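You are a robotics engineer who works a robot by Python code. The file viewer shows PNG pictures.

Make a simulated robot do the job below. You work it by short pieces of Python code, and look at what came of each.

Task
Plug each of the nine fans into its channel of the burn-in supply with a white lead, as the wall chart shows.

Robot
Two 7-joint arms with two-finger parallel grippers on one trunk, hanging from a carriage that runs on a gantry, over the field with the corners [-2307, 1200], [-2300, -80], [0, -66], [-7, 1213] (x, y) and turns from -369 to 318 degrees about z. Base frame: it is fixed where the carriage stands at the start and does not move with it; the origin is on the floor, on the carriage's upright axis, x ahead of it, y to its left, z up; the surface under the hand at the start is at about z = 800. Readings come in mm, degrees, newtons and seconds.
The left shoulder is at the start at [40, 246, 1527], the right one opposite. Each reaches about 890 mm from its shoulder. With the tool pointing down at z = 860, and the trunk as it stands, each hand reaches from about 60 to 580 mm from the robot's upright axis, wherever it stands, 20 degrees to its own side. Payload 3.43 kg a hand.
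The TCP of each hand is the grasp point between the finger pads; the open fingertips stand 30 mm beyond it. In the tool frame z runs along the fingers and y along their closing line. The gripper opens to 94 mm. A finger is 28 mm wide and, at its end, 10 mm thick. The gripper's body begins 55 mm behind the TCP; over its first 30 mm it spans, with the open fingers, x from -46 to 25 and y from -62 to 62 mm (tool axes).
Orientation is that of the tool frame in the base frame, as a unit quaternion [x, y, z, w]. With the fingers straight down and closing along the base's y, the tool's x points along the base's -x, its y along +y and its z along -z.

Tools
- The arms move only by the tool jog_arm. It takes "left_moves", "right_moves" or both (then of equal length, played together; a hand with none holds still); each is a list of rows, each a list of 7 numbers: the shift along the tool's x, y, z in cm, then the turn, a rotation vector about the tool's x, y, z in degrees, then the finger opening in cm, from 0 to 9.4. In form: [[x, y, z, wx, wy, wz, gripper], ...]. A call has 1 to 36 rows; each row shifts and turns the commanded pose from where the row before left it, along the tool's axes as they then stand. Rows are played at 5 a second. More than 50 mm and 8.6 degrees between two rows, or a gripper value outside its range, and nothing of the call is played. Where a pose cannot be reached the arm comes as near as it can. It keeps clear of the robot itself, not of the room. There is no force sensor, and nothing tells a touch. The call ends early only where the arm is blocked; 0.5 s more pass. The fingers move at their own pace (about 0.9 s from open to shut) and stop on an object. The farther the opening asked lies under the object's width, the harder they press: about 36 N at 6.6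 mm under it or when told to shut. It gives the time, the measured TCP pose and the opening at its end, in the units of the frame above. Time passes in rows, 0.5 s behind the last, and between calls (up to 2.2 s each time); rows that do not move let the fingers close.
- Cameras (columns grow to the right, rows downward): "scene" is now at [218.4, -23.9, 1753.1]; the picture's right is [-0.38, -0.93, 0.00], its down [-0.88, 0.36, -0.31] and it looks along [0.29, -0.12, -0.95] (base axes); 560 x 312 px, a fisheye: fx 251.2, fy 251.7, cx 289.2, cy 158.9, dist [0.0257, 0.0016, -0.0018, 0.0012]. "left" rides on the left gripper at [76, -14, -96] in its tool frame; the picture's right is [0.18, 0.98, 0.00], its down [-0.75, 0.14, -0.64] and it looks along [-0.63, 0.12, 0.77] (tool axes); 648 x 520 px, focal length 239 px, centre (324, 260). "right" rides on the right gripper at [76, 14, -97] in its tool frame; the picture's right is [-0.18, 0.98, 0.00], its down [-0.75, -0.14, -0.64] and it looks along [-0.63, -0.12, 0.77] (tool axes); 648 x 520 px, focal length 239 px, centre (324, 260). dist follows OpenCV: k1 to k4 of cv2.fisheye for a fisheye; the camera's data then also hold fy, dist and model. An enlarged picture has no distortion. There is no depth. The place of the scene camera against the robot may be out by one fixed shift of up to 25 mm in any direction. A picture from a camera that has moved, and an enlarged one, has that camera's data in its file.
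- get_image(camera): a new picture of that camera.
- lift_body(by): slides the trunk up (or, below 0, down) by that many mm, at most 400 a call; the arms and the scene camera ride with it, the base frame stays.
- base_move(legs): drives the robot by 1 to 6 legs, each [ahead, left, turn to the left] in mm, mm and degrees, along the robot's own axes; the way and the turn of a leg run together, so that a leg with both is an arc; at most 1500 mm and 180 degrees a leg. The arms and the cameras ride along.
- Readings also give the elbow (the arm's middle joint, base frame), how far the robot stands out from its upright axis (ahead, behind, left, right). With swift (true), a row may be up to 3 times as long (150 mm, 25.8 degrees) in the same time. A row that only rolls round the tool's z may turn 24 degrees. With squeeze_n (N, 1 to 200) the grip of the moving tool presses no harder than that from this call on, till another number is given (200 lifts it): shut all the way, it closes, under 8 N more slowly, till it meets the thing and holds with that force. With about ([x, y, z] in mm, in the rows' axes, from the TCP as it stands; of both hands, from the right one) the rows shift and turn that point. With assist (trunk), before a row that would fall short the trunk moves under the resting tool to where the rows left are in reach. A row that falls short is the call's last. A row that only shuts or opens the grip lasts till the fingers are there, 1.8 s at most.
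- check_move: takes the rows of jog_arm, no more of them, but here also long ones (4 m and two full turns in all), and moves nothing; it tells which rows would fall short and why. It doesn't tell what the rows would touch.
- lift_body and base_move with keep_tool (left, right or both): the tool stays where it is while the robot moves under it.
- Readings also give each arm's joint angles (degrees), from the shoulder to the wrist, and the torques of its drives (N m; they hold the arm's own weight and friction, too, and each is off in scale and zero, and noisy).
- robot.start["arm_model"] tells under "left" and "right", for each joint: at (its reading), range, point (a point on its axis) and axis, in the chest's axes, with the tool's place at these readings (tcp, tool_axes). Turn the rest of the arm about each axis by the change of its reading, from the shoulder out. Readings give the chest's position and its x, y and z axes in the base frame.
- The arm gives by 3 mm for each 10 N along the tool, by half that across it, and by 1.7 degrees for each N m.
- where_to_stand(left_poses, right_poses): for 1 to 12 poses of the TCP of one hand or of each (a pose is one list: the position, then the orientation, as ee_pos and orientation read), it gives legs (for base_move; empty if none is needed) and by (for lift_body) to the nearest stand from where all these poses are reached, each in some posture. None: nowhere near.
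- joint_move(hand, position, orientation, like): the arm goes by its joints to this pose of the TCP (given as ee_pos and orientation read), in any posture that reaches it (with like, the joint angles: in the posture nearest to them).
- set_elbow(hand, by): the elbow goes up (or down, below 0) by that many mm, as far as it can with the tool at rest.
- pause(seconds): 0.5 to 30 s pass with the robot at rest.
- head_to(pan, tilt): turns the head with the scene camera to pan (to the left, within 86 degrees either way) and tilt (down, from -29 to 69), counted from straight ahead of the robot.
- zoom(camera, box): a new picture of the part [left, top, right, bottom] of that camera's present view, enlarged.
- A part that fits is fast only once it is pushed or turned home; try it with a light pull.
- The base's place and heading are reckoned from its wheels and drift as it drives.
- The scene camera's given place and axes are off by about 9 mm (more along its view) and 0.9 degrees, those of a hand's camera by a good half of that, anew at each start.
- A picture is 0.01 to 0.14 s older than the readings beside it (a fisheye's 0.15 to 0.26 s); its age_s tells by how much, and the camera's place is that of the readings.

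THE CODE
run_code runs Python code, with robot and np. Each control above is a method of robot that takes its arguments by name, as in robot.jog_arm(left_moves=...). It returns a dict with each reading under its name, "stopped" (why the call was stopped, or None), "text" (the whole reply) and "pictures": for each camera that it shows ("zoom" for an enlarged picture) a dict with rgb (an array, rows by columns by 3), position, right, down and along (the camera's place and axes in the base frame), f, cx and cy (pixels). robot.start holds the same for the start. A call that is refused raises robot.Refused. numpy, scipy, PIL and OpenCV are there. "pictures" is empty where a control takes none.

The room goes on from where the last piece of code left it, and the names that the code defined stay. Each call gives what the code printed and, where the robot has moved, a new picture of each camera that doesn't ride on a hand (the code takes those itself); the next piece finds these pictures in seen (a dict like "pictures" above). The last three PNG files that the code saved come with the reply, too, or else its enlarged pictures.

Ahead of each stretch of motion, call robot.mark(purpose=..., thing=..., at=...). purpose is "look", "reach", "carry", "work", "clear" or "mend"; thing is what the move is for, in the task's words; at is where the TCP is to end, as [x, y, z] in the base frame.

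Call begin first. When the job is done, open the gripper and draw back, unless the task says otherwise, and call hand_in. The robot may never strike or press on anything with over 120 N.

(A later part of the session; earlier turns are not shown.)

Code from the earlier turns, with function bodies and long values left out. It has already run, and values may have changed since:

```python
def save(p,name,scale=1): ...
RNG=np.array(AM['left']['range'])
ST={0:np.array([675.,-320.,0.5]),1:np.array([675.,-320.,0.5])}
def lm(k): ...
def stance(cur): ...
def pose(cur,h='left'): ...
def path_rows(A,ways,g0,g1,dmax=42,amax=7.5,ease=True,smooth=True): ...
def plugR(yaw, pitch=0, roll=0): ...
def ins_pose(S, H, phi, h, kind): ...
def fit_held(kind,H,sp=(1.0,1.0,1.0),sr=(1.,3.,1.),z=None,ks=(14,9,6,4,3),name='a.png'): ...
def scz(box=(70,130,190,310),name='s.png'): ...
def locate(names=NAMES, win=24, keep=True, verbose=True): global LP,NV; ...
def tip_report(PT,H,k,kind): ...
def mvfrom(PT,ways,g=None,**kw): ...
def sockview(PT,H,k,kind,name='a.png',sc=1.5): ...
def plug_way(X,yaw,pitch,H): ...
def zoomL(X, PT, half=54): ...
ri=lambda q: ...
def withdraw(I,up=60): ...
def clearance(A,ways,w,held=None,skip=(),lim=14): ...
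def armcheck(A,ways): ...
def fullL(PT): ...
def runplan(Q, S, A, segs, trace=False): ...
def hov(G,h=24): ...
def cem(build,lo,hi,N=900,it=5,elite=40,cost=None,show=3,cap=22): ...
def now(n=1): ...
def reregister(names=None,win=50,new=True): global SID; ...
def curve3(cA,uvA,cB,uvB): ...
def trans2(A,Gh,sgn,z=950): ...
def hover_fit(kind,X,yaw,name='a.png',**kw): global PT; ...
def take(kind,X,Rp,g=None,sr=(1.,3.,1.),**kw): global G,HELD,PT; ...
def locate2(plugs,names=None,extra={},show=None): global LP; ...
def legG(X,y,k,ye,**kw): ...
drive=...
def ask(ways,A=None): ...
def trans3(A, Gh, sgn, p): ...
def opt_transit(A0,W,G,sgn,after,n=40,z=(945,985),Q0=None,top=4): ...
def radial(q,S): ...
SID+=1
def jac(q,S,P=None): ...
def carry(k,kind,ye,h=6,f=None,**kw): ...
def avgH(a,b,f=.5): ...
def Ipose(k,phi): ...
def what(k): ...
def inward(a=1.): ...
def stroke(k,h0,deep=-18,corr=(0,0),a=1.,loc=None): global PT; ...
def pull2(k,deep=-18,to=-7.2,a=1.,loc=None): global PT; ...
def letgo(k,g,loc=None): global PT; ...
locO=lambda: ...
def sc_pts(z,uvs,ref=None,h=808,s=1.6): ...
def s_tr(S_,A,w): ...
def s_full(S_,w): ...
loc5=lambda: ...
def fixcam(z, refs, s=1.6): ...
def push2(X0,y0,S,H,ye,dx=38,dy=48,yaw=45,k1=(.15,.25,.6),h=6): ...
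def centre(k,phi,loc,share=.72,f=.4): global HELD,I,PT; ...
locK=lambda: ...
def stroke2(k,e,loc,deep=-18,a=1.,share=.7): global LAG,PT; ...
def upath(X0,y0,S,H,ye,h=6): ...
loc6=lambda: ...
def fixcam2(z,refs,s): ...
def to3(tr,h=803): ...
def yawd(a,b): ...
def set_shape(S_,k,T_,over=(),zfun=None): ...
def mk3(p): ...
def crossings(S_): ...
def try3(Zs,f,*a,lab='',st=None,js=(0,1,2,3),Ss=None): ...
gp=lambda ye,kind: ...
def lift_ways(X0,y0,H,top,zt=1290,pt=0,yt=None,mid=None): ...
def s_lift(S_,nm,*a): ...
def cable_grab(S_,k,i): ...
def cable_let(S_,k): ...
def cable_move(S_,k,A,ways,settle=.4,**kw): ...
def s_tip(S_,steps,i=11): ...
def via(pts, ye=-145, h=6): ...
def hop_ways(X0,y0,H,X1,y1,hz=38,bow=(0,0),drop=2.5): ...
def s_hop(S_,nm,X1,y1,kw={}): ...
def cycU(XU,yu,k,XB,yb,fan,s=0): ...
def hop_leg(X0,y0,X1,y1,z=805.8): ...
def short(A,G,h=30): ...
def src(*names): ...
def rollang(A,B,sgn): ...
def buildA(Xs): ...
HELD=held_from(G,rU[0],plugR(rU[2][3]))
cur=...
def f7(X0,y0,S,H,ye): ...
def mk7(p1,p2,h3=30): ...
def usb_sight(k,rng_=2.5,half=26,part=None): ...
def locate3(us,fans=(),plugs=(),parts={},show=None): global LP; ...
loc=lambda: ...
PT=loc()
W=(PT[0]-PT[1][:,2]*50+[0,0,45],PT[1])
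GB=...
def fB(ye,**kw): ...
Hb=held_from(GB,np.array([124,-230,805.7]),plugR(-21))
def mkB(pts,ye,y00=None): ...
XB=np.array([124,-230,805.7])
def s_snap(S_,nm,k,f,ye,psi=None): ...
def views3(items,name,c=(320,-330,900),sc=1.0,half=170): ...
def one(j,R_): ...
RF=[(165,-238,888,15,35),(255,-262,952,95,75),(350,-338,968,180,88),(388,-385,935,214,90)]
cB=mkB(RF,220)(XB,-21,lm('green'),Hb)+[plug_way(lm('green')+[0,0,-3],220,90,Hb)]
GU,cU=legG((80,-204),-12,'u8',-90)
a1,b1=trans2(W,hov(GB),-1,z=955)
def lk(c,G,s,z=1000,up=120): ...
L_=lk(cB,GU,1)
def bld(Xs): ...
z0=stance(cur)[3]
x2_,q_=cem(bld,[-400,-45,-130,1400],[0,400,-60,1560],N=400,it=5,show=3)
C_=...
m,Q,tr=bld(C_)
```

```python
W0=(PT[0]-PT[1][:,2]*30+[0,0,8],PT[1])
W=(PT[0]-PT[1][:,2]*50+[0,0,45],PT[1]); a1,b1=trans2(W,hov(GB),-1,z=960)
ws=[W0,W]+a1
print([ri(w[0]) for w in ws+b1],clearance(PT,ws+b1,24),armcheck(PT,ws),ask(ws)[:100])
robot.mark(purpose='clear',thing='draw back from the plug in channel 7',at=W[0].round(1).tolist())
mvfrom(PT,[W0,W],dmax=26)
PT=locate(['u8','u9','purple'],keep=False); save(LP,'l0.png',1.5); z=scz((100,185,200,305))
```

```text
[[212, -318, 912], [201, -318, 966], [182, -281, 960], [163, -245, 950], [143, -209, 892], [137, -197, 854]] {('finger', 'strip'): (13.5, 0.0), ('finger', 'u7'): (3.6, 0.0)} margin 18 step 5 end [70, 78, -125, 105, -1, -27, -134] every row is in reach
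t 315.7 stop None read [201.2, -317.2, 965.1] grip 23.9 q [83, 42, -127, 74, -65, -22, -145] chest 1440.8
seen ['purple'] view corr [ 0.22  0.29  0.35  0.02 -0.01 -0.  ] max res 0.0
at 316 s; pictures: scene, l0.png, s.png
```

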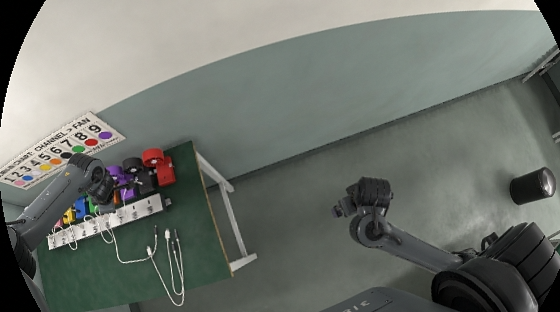

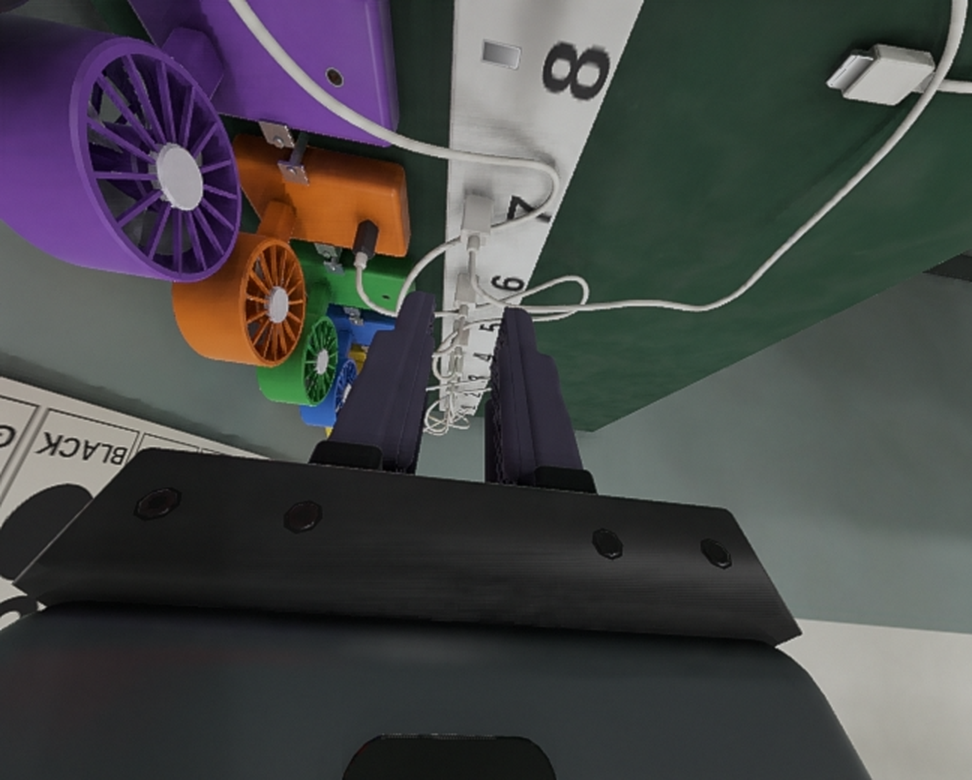

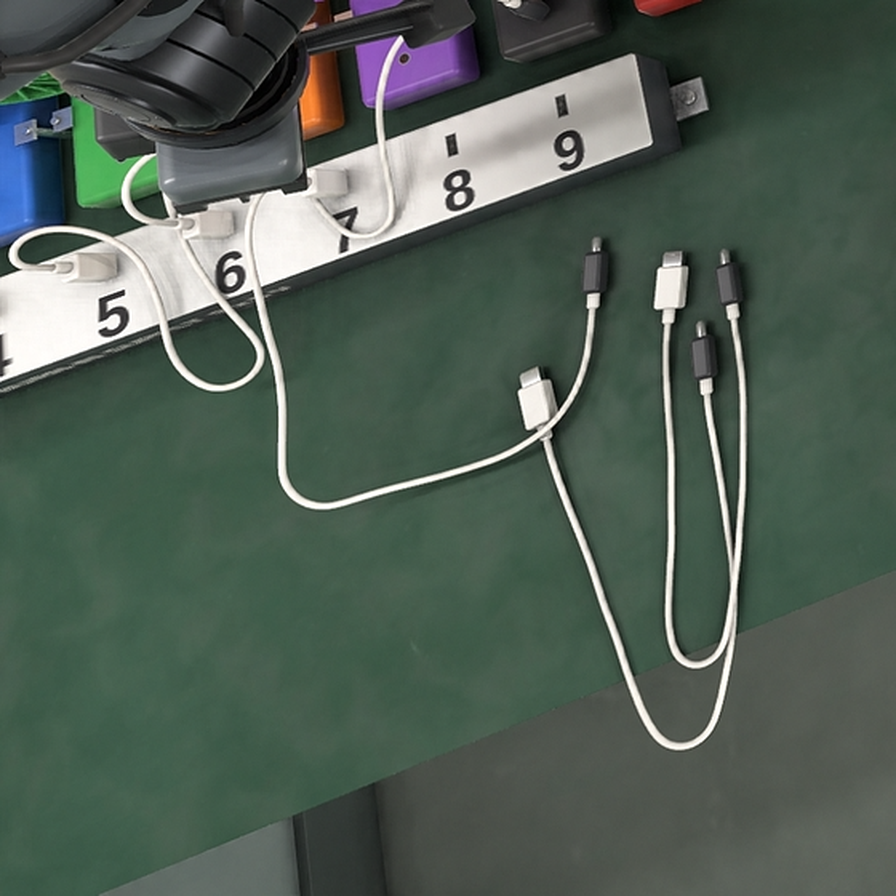

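```python
robot.mark(purpose='reach',thing='round plug of the lead in channel 7',at=GB[0].round(1).tolist())
drive(-255,150,-88)
PT=pose(cur)
p=opt_transit(PT,None,GB,-1,[cB],n=40,z=(945,975),top=2)
ws=trans3(PT,hov(GB),-1,p); cl=clearance(PT,ws,24); print([ri(w[0]) for w in ws],cl,armcheck(PT,ws))
if not cl:
    mvfrom(PT,ws,g=2.2); LP=robot.get_image(camera='left')['pictures']['left']; save(LP,'l0.png',1.5); z=scz((100,185,200,305))
```

```text
t 317.4 None tcp [199.9, -315.7, 967.0] q [82, 40, -125, 80, -70, -24, -136] st [-257.6  148.6  -88.2 1439.8] right [-484.8, -78.7, 944.8] elbow [197.1, -147.8, 1385.5]
[  0.3   0.6   0.    0.  960.  950. ] [13, 17] [[36, 55, -128, 75, 54, -5, -101], [48, 50, -91, 43, -20, -14, 122]]
[  0.63   1.12  -9.39  -0.03 974.75 936.42] [13, 20] [[35, 56, -125, 76, 53, -4, -102], [47, 50, -88, 43, -20, -14, 120]]
[[178, -274, 960], [156, -232, 950], [141, -205, 892], [137, -197, 854]] {} margin 13 step 5 end [39, 59, -129, 82, 53, -6, -104]
t 321.6 stop None read [136.4, -197.7, 853.9] grip 21.7 q [34, 61, -120, 82, 50, -4, -107] chest 1441.8
at 322 s; pictures: scene, l0.png, s.png
```

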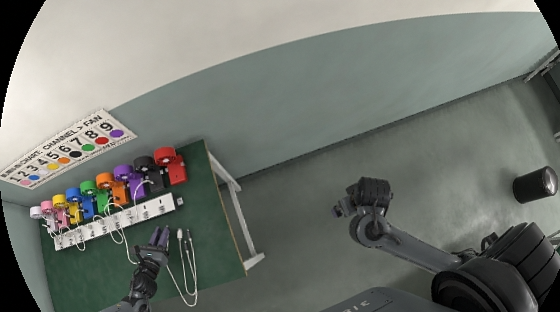

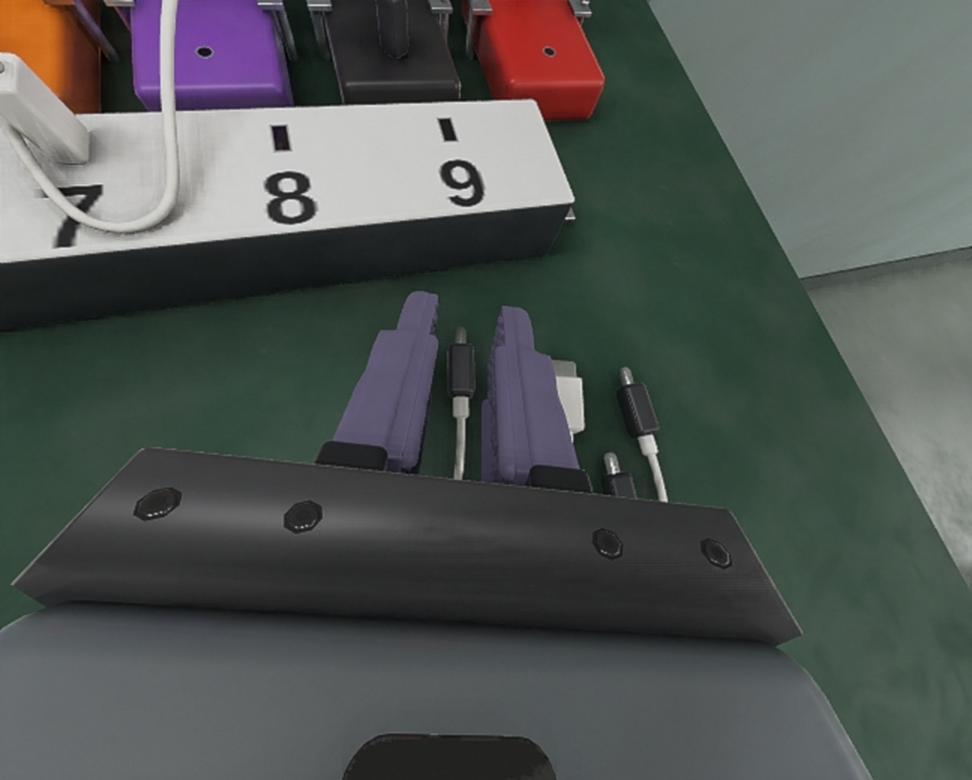

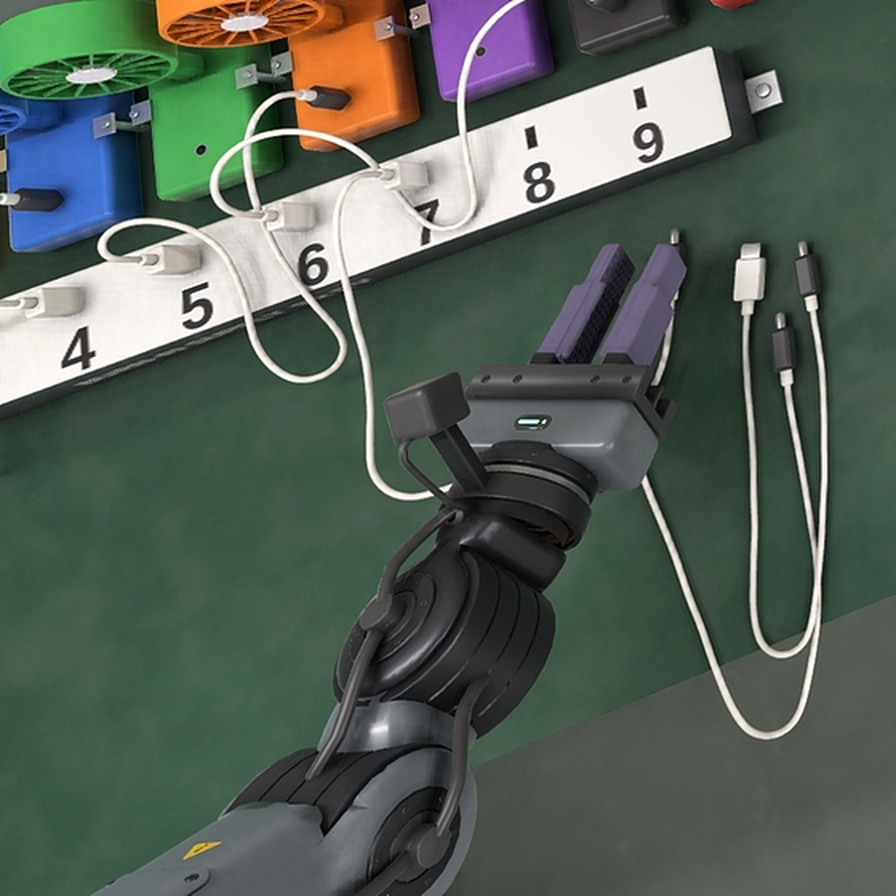

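```python
old=ST[SID].copy(); reregister(['u8','u9','purple','red']); print(old)
rB=hover_fit('b',[124,-230,805.8],-16)
```

```text
['u8', 'u9', 'purple', 'red'] ST [ 672.14 -319.31    0.2 ] res [-0.1 -0.1  0.1 -0.1 -0.2  0.2  0.2  0. ]
['u8', 'u9', 'purple', 'red'] ST [ 672.13 -319.37    0.2 ] res [-0.1 -0.1  0.1 -0.1 -0.3  0.1  0.2  0. ]
[ 671.13 -317.33    0.29]
seen ['u8', 'u9', 'purple', 'red'] view corr [-0.45 -0.39  0.37  0.01 -0.07 -0.03] max res 0.2
b plug [ 125.57 -230.79  805.92  -13.64    0.02   -0.34] table 799.85 med 0.04 n 141
at 322 s; pictures: a.png, l0.png
```

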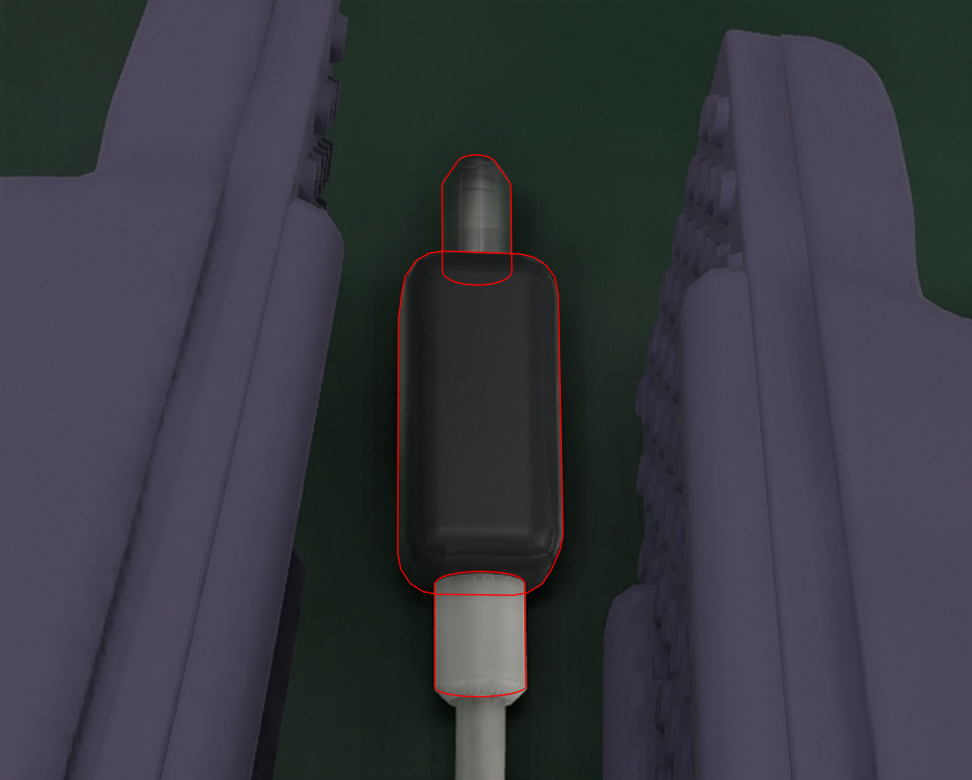

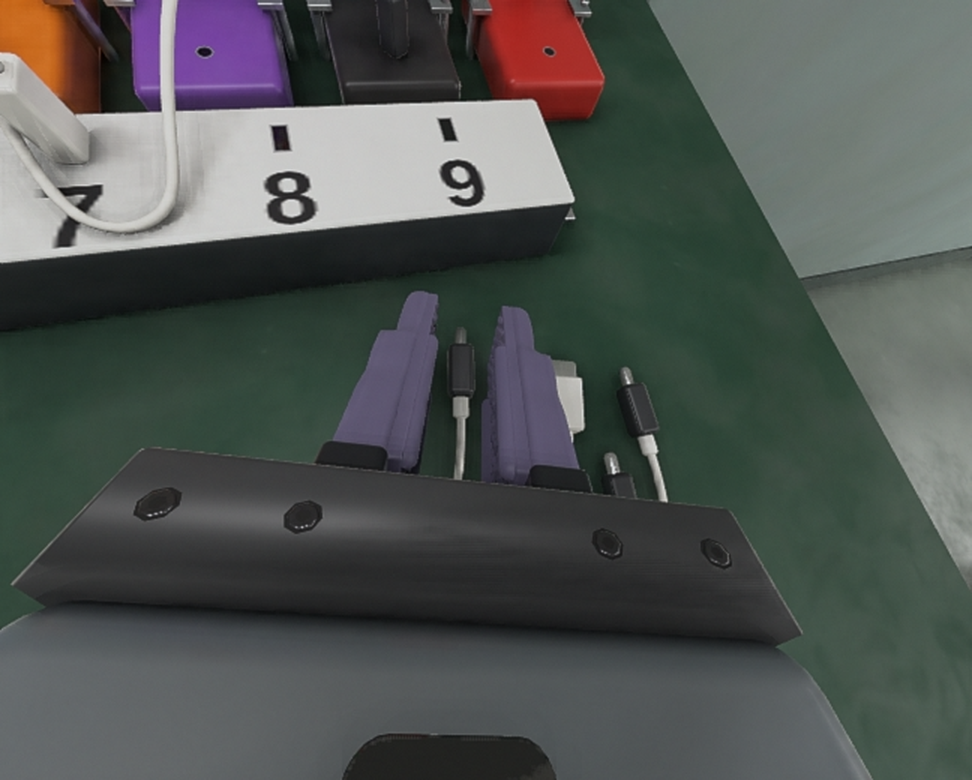

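```python
take('b',rB[0],plugR(rB[2][3]))
PT=locate(['u8','u9','purple','red'],keep=False)
def fG(X0,y0,S,H,ye):
    X0=np.asarray(X0,float); E=np.r_[S[:2],S[2]+9.36]
    pts=[(152,-228,888,15,30),(250,-258,955,95,75),(350,-338,972,180,88),(388,-386,938,214,90)]
    return [plug_way(X0+[0,2,26],y0+1,3,H)]+[plug_way(p[:3],p[3],p[4],H) for p in pts]+[plug_way(E+[0,1,42],ye-1,90,H),plug_way(E+[0,0,9],ye,90,H)]
c=carry('green','b',220,f=fG); print(len(path_rows(PT,c,0,0)[0]))
```

```text
t 322.5 stop None read [133.5, -192.6, 830.8] grip 21.7 q [29, 56, -118, 79, 53, -10, -104] chest 1441.8
t 323.3 grip 10.8 None
held shift(d,w,u) [ 0.74  0.22 -0.3 ] turn [-0.93  0.66 -0.07] sd [0.26 0.04 0.44 0.99 0.43 0.27] med 0.1 n 60 X [-0.4  -0.18 43.77] tilt 57.7
seen ['u8', 'u9', 'red'] view corr [ 0.24 -1.14  0.28  0.04  0.07 -0.07] max res 0.3
y0 -13.8 {('finger', 'bench'): (13.2, 0.0), ('plug', 'bench'): (11.8, 0.0), ('plug', 'fan'): (9.4, 0.99)}
margin 21 step 8 end [43, 53, -77, 49, -24, -18, 114]
every row is in reach
38
at 323 s; pictures: scene, a.png
```

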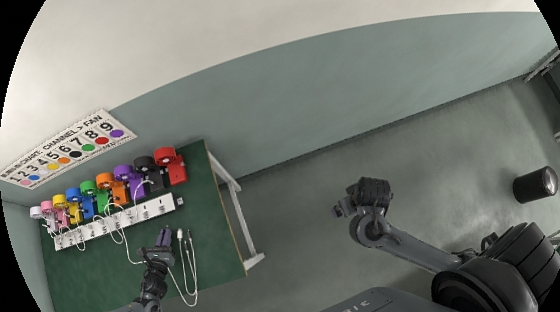

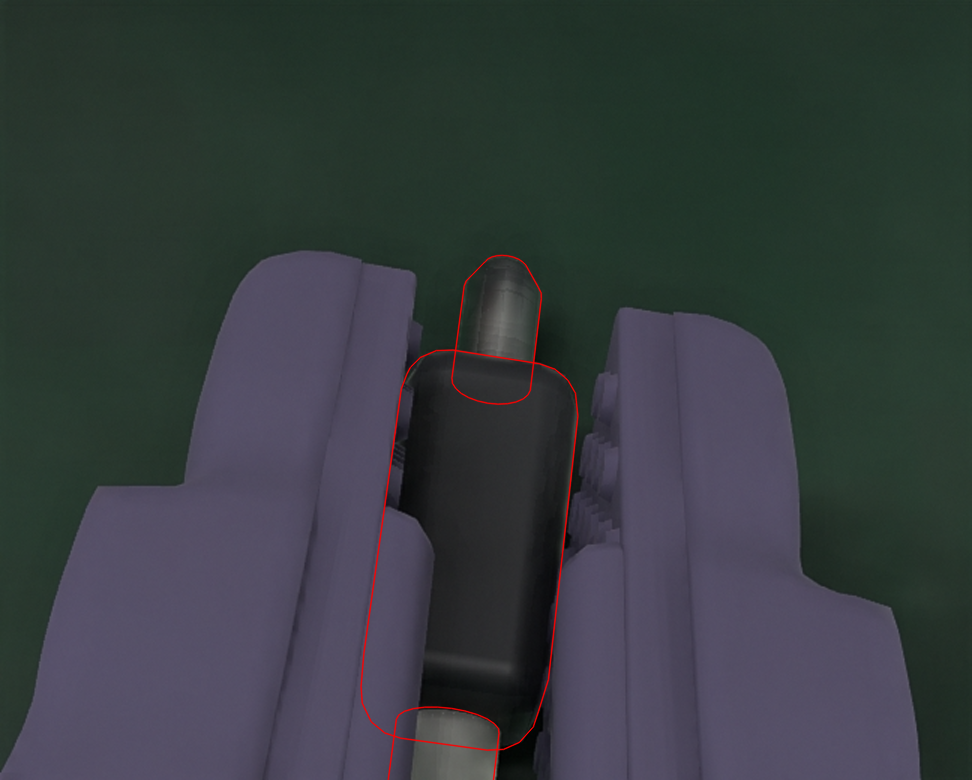

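```python
robot.mark(purpose='carry',thing='round plug of the lead in channel 7 to the green fan',at=c[-1][0].round(1).tolist())
if mvfrom(PT,c[:5]):
    PT=locate(['green'],keep=False); save(LP,'l0.png',1.5); z=scz((60,165,205,310))
```

```text
t 330.7 stop None read [373.9, -364.4, 972.3] grip 10.8 q [49, 68, -77, 71, -31, -21, 114] chest 1440.7
seen [] view corr [0. 0. 0. 0. 0. 0.] max res 0.0
at 331 s; pictures: scene, l0.png, s.png
```

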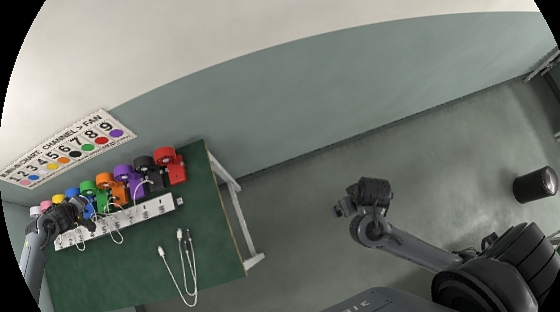

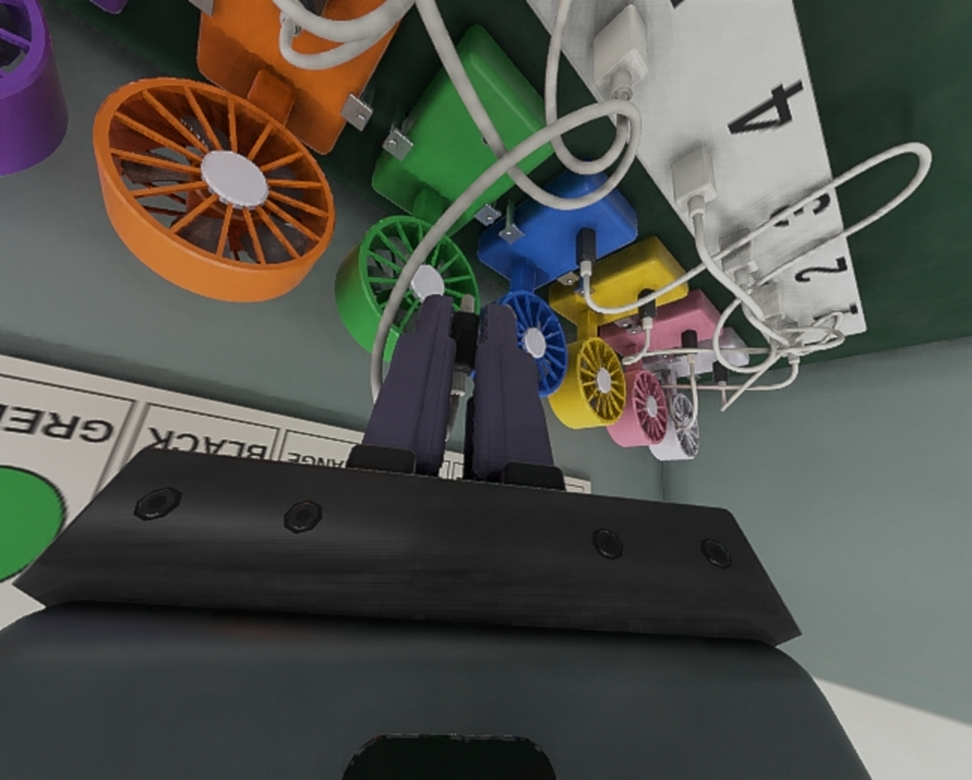

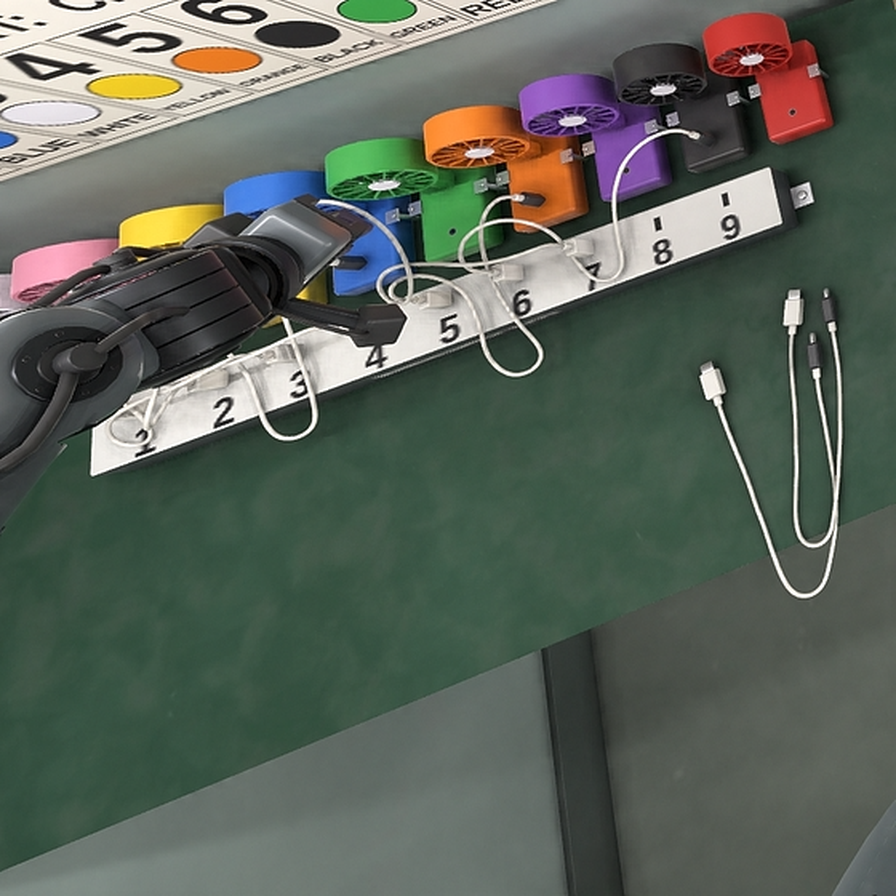

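```python
zs_=scz((105,190,165,235),'s.png'); fl=fullL(PT)
zl=zoomL(np.array([385,-365,880.]),PT,170); save(zl,'a.png',1.5); print(zs_['rgb'].shape)
```

```text
(560, 560, 3)
at 331 s; pictures: s.png, a.png
```

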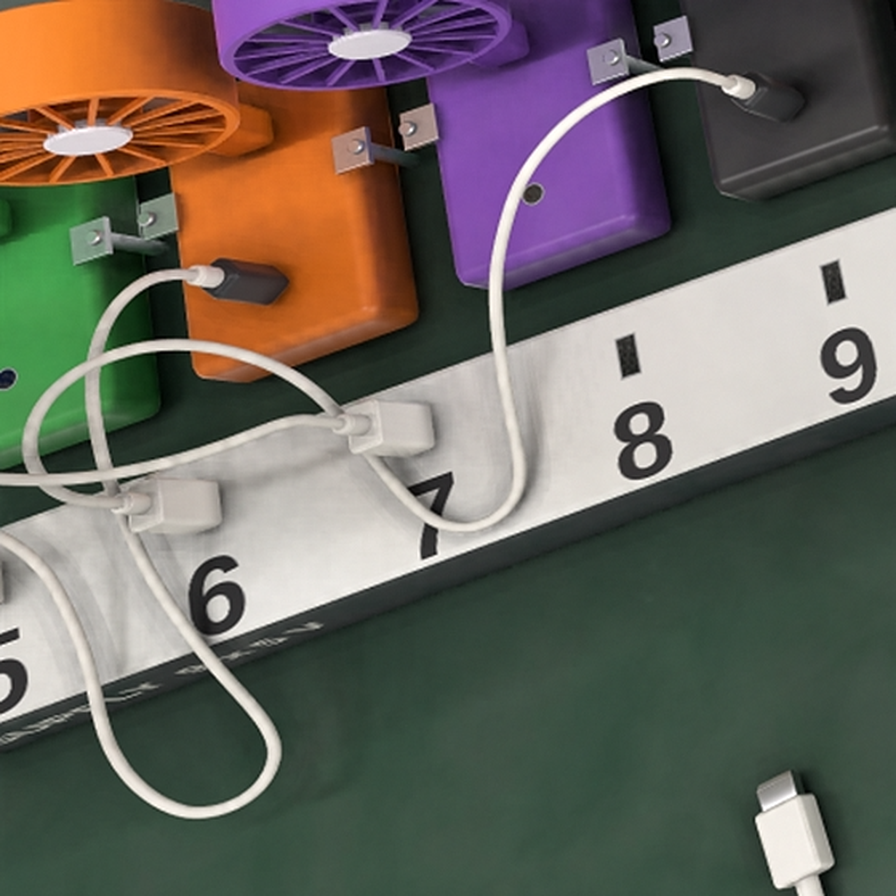

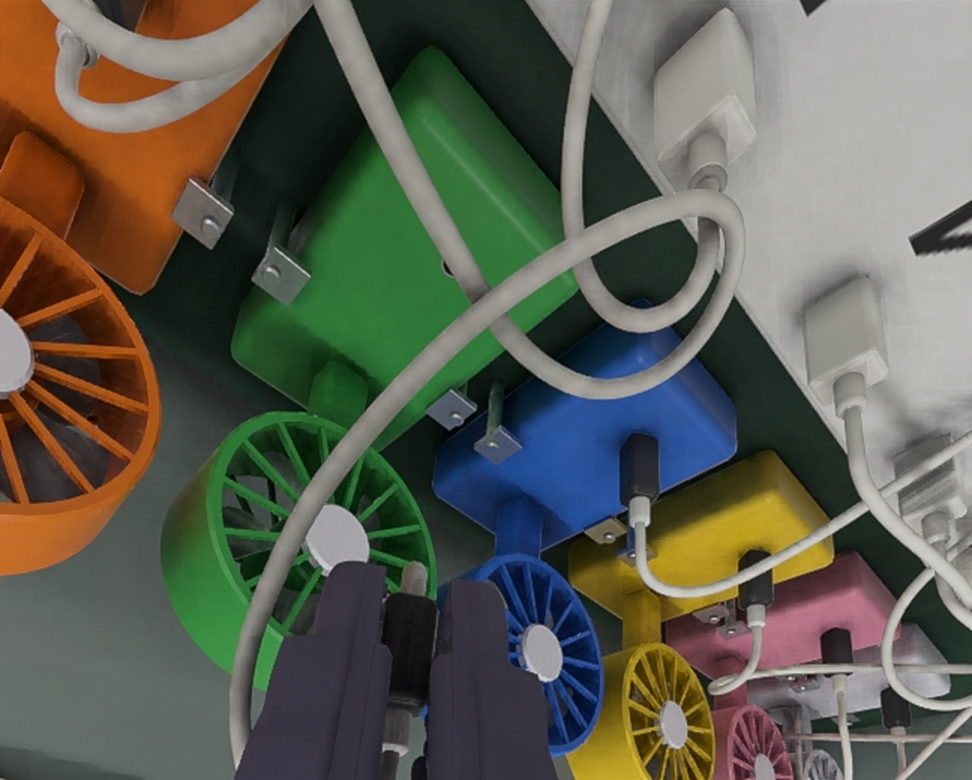

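```python
zs_=scz((75,185,135,230),'s.png'); print(zs_['rgb'].shape)
```

```text
(560, 560, 3)
at 331 s; pictures: s.png
```

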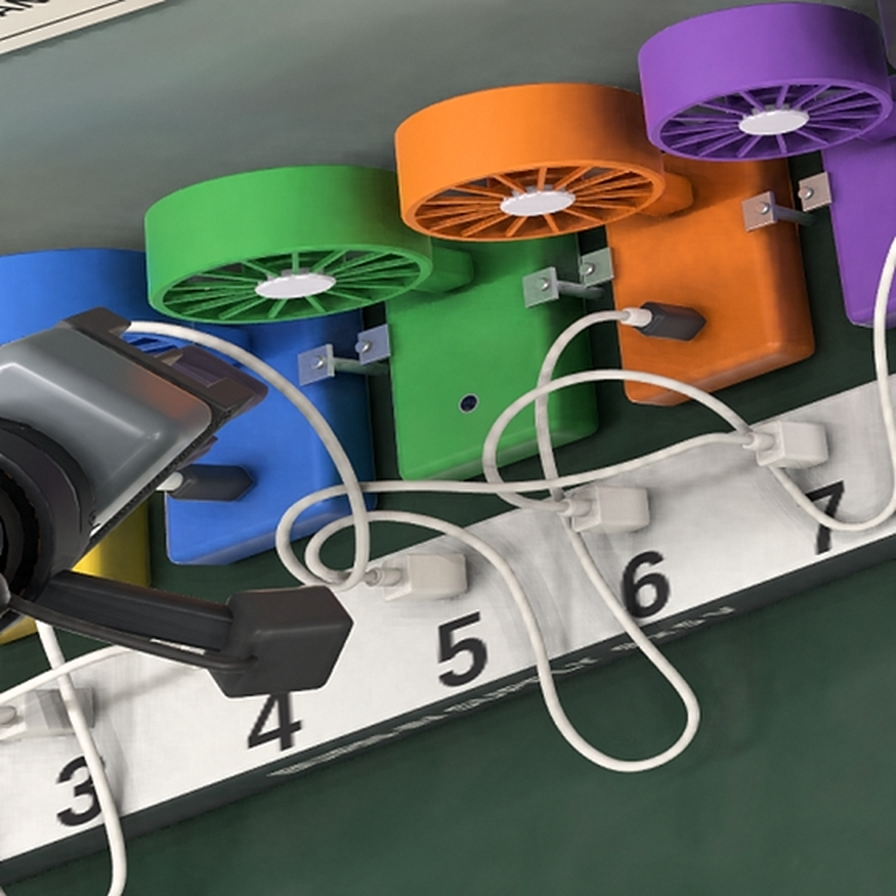

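```python
fx=fixcam2(zs_,[((468,403),lm('green')),((650,321),lm('orange')+[0,0,26]),((765,441),lm('u7')+[0,0,31]),((578,508),lm('u6')+[0,0,31]),((390,576),lm('u5')+[0,0,31])],1.6)
zsf=fx(zs_)
uvL=np.array([(238,760),(245,650),(290,540),(350,450),(430,360),(500,300),(570,255),(650,213),(705,203),(733,235),(725,290),(690,345),(640,381),(600,388),(550,370),(505,330),(470,280),(420,190),(370,90),(335,0)])/1.5
uvS=np.array([(130,327),(200,338),(260,368),(310,415),(345,470),(360,530),(358,575),(335,585),(300,572),(283,540),(295,508),(335,490),(400,487),(480,488),(560,484),(640,462),(700,440),(745,437)])/1.6
print(np.round(curve3(zl,uvL[:10],zsf,uvS[:8]),1)); print(np.round(curve3(zl,uvL[9:],zsf,uvS[7:]),1)); print(PT[0]+PT[1]@HELD[0])
```

```text
fix [ 4.2 11.  18.8  0.3  1.1 -0.2] [ 2.2  1.8 -3.  -2.3  0.9  2.   1.7 -0.  -1.7 -1.4]
[[ 358.1 -389.3  980.     2. ]
 [ 349.4 -374.6  966.5    0.8]
 [ 347.5 -361.6  953.     1.4]
 [ 347.5 -348.   944.5    0.3]
 [ 350.5 -335.8  935.     0.8]
 [ 352.8 -325.6  931.     1.4]
 [ 358.1 -319.1  924.     0.7]
 [ 365.3 -312.   916.     1. ]
 [ 357.  -300.5  935.5    3.7]
 [ 383.3 -309.4  904.     5.8]]
[[ 383.3 -309.4  904.     5.8]
 [ 422.4 -328.8  861.5    0.7]
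 [ 397.6 -324.2  902.     0.4]
 [ 377.8 -321.5  927.5    0.1]
 [ 354.5 -311.   954.     0.7]
 [ 393.1 -353.3  890.     0.3]
 [ 372.3 -345.6  903.     0.9]
 [ 358.7 -339.9  909.     0.8]
 [ 344.7 -335.3  909.5    0.4]
 [ 332.4 -329.7  912.     1.1]
 [ 325.3 -327.5  908.5    0.6]]
[ 387.82 -385.28  936.45]
at 331 s; pictures: none, as the robot has not moved
```

```python
A=ins_pose(lm('green'),HELD,50,36,'b')
mvfrom(c[4],[A],dmax=20)
PT=locate(['green'],keep=False); tip_report(PT,HELD,'green','b'); save(LP,'l0.png',1.5); z=scz((75,185,135,230))
```

```text
t 332.2 stop None read [378.3, -371.9, 907.7] grip 10.8 q [45, 58, -77, 56, -27, -20, 115] chest 1440.7
seen ['green'] view corr [-0.79  1.02  0.42  0.03  0.02  0.01] max res 0.0
tip - socket [-0.38  0.34 36.04] axis [-0.3  0.2] yaw of width -50.0
at 332 s; pictures: scene, l0.png, s.png
```

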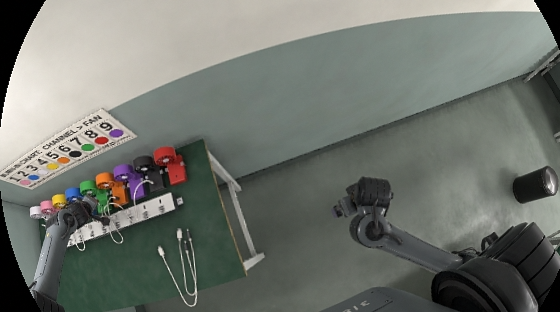

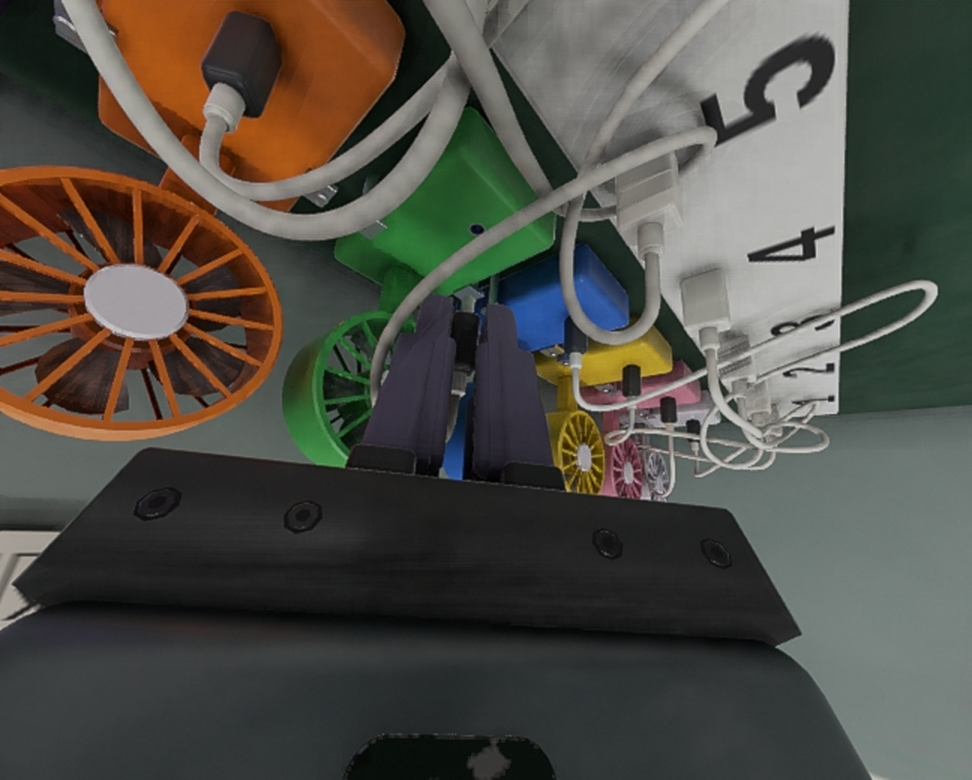

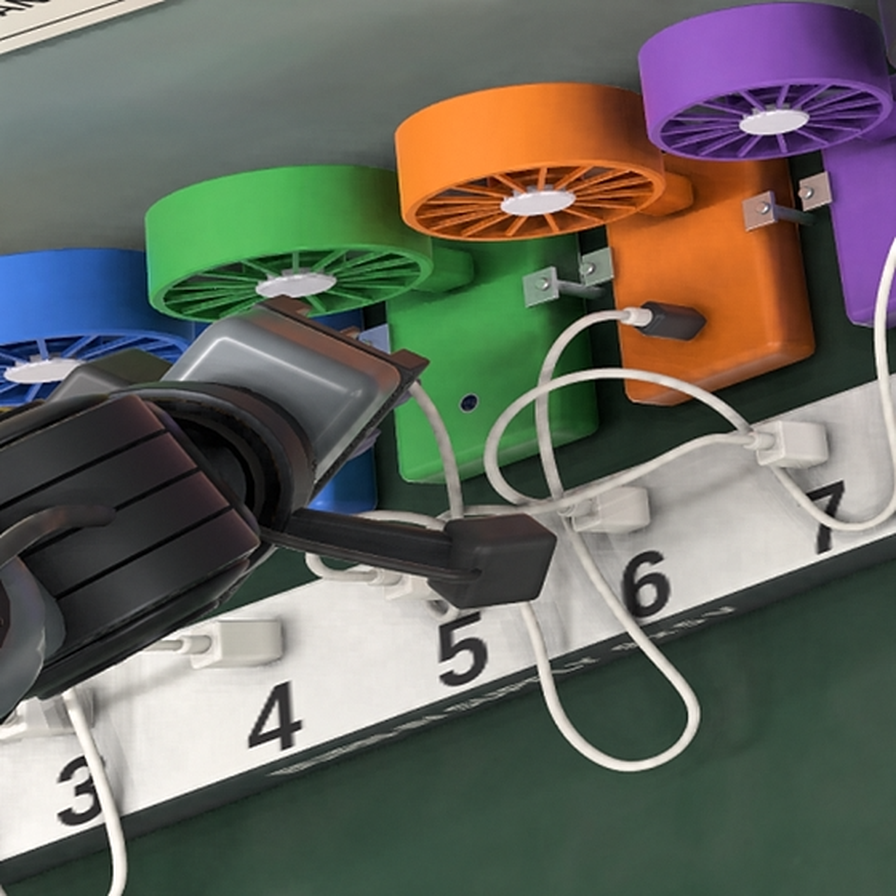

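```python
PT=locate2(['orange','u4','u5'],names=['green'],show='b.png'); tip_report(PT,HELD,'green','b')
A=ins_pose(lm('green'),HELD,50,7,'b')
mvfrom(PT,[A],dmax=12)
PT=locate2(['orange','u4'],names=['green'],show='b.png'); H2=fit_held('b',HELD,sp=(.5,.5,.5),sr=(1,1.5,1),ks=(6,4,3),name=None); tip_report(PT,HELD,'green','b'); tip_report(PT,H2,'green','b'); sockview(PT,HELD,'green','b'); save(LP,'l0.png',1.5)
```

```text
orange score 3.79; u4 score 2.99; u5 score 2.05; used ['green', 'orange', 'u4', 'u5'] view corr [-0.93  0.07  1.85  0.12 -0.    0.01] max res 1.2
tip - socket [ 0.37 -0.59 34.88] axis [-0.2  0.1] yaw of width -50.0
t 333.5 stop None read [376.6, -371.7, 878.7] grip 10.8 q [43, 53, -77, 49, -23, -18, 113] chest 1440.7
orange score 3.6; u4 score 3.26; used ['green', 'orange', 'u4'] view corr [-1.88  0.34  1.79  0.02  0.04  0.03] max res 0.2
held shift(d,w,u) [ 0.47 -0.16 -0.8 ] turn [-0.59 -0.54 -0.49] sd [0.29 0.05 0.48 1.02 1.55 0.34] med 0.19 n 60 X [-0.82 -0.   44.6 ] tilt 57.1
tip - socket [ 0.02 -0.53  7.02] axis [ 0.3 -0.1] yaw of width -50.2
tip - socket [ 0.66 -0.92  6.55] axis [0.3 0.6] yaw of width -49.7
at 333 s; pictures: scene, b.png, a.png, l0.png
```

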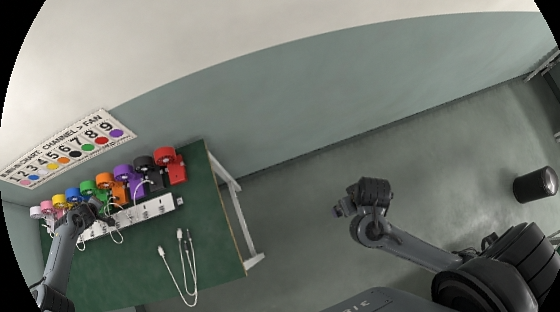

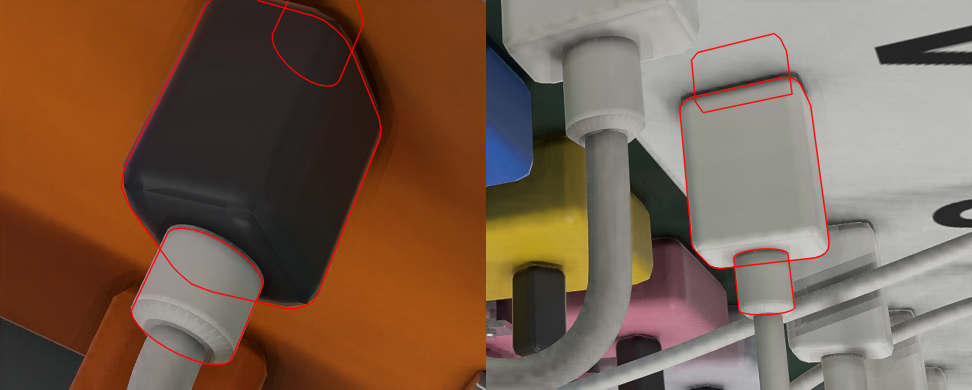

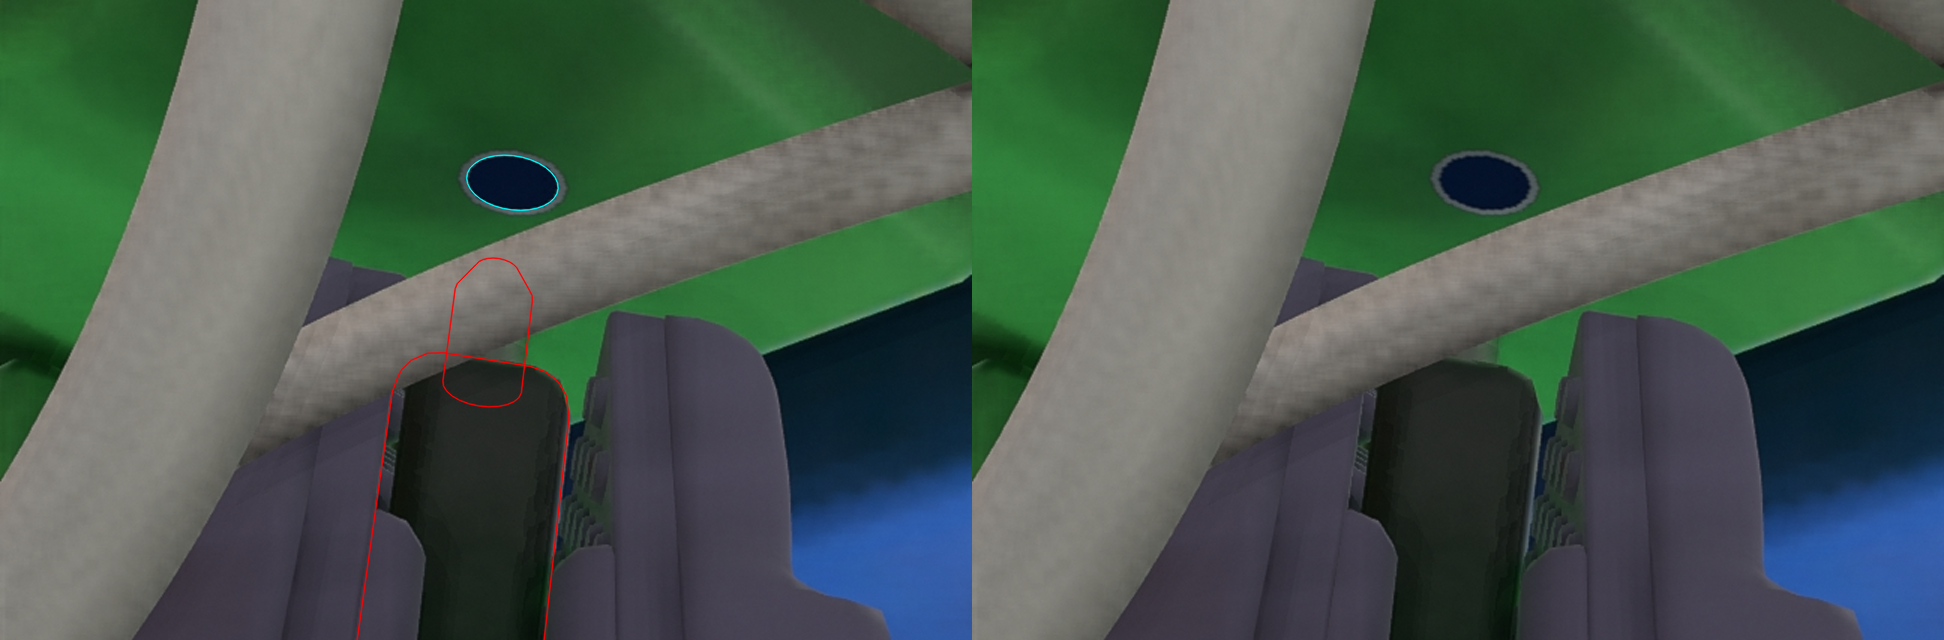

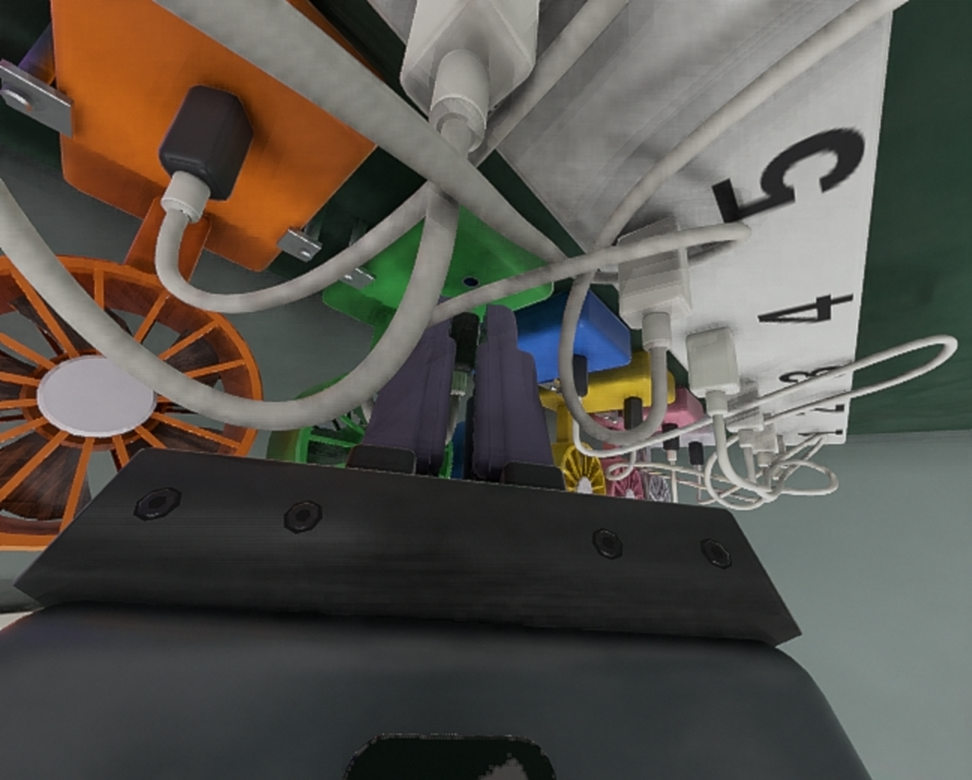

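```python
Pw=PT; Pn=locate2(['orange','u4'],names=[]); bias=(Pw[0]+Pw[1]@HELD[0])-(Pn[0]+Pn[1]@HELD[0]); print('bias',bias); PT=Pw
def loc():
    P_=locate2(['orange','u4'],names=[]); return (P_[0]+bias,P_[1])
e=centre('green',50,loc,f=.2); save(LP,'l0.png',1.5)
```

```text
orange score 3.6; u4 score 3.24; used ['orange', 'u4'] view corr [-1.8   0.35  1.8   0.01  0.05  0.03] max res 0.2
bias [-0.04 -0.05  0.03]
tip - socket [ 0.15 -0.61  6.93] axis [0.3 0. ] yaw of width -50.1
t 334.2 stop None read [377.3, -372.3, 872.6] grip 10.8 q [43, 52, -77, 48, -23, -18, 113] chest 1440.7
orange score 2.94; u4 score 3.32; used ['orange', 'u4'] view corr [-2.68  1.36  0.76  0.04  0.08 -0.04] max res 0.3
tip - socket [ 0.52 -0.34  0.96] axis [0.2 0.1] yaw of width -50.1
at 334 s; pictures: scene, a.png, l0.png
```

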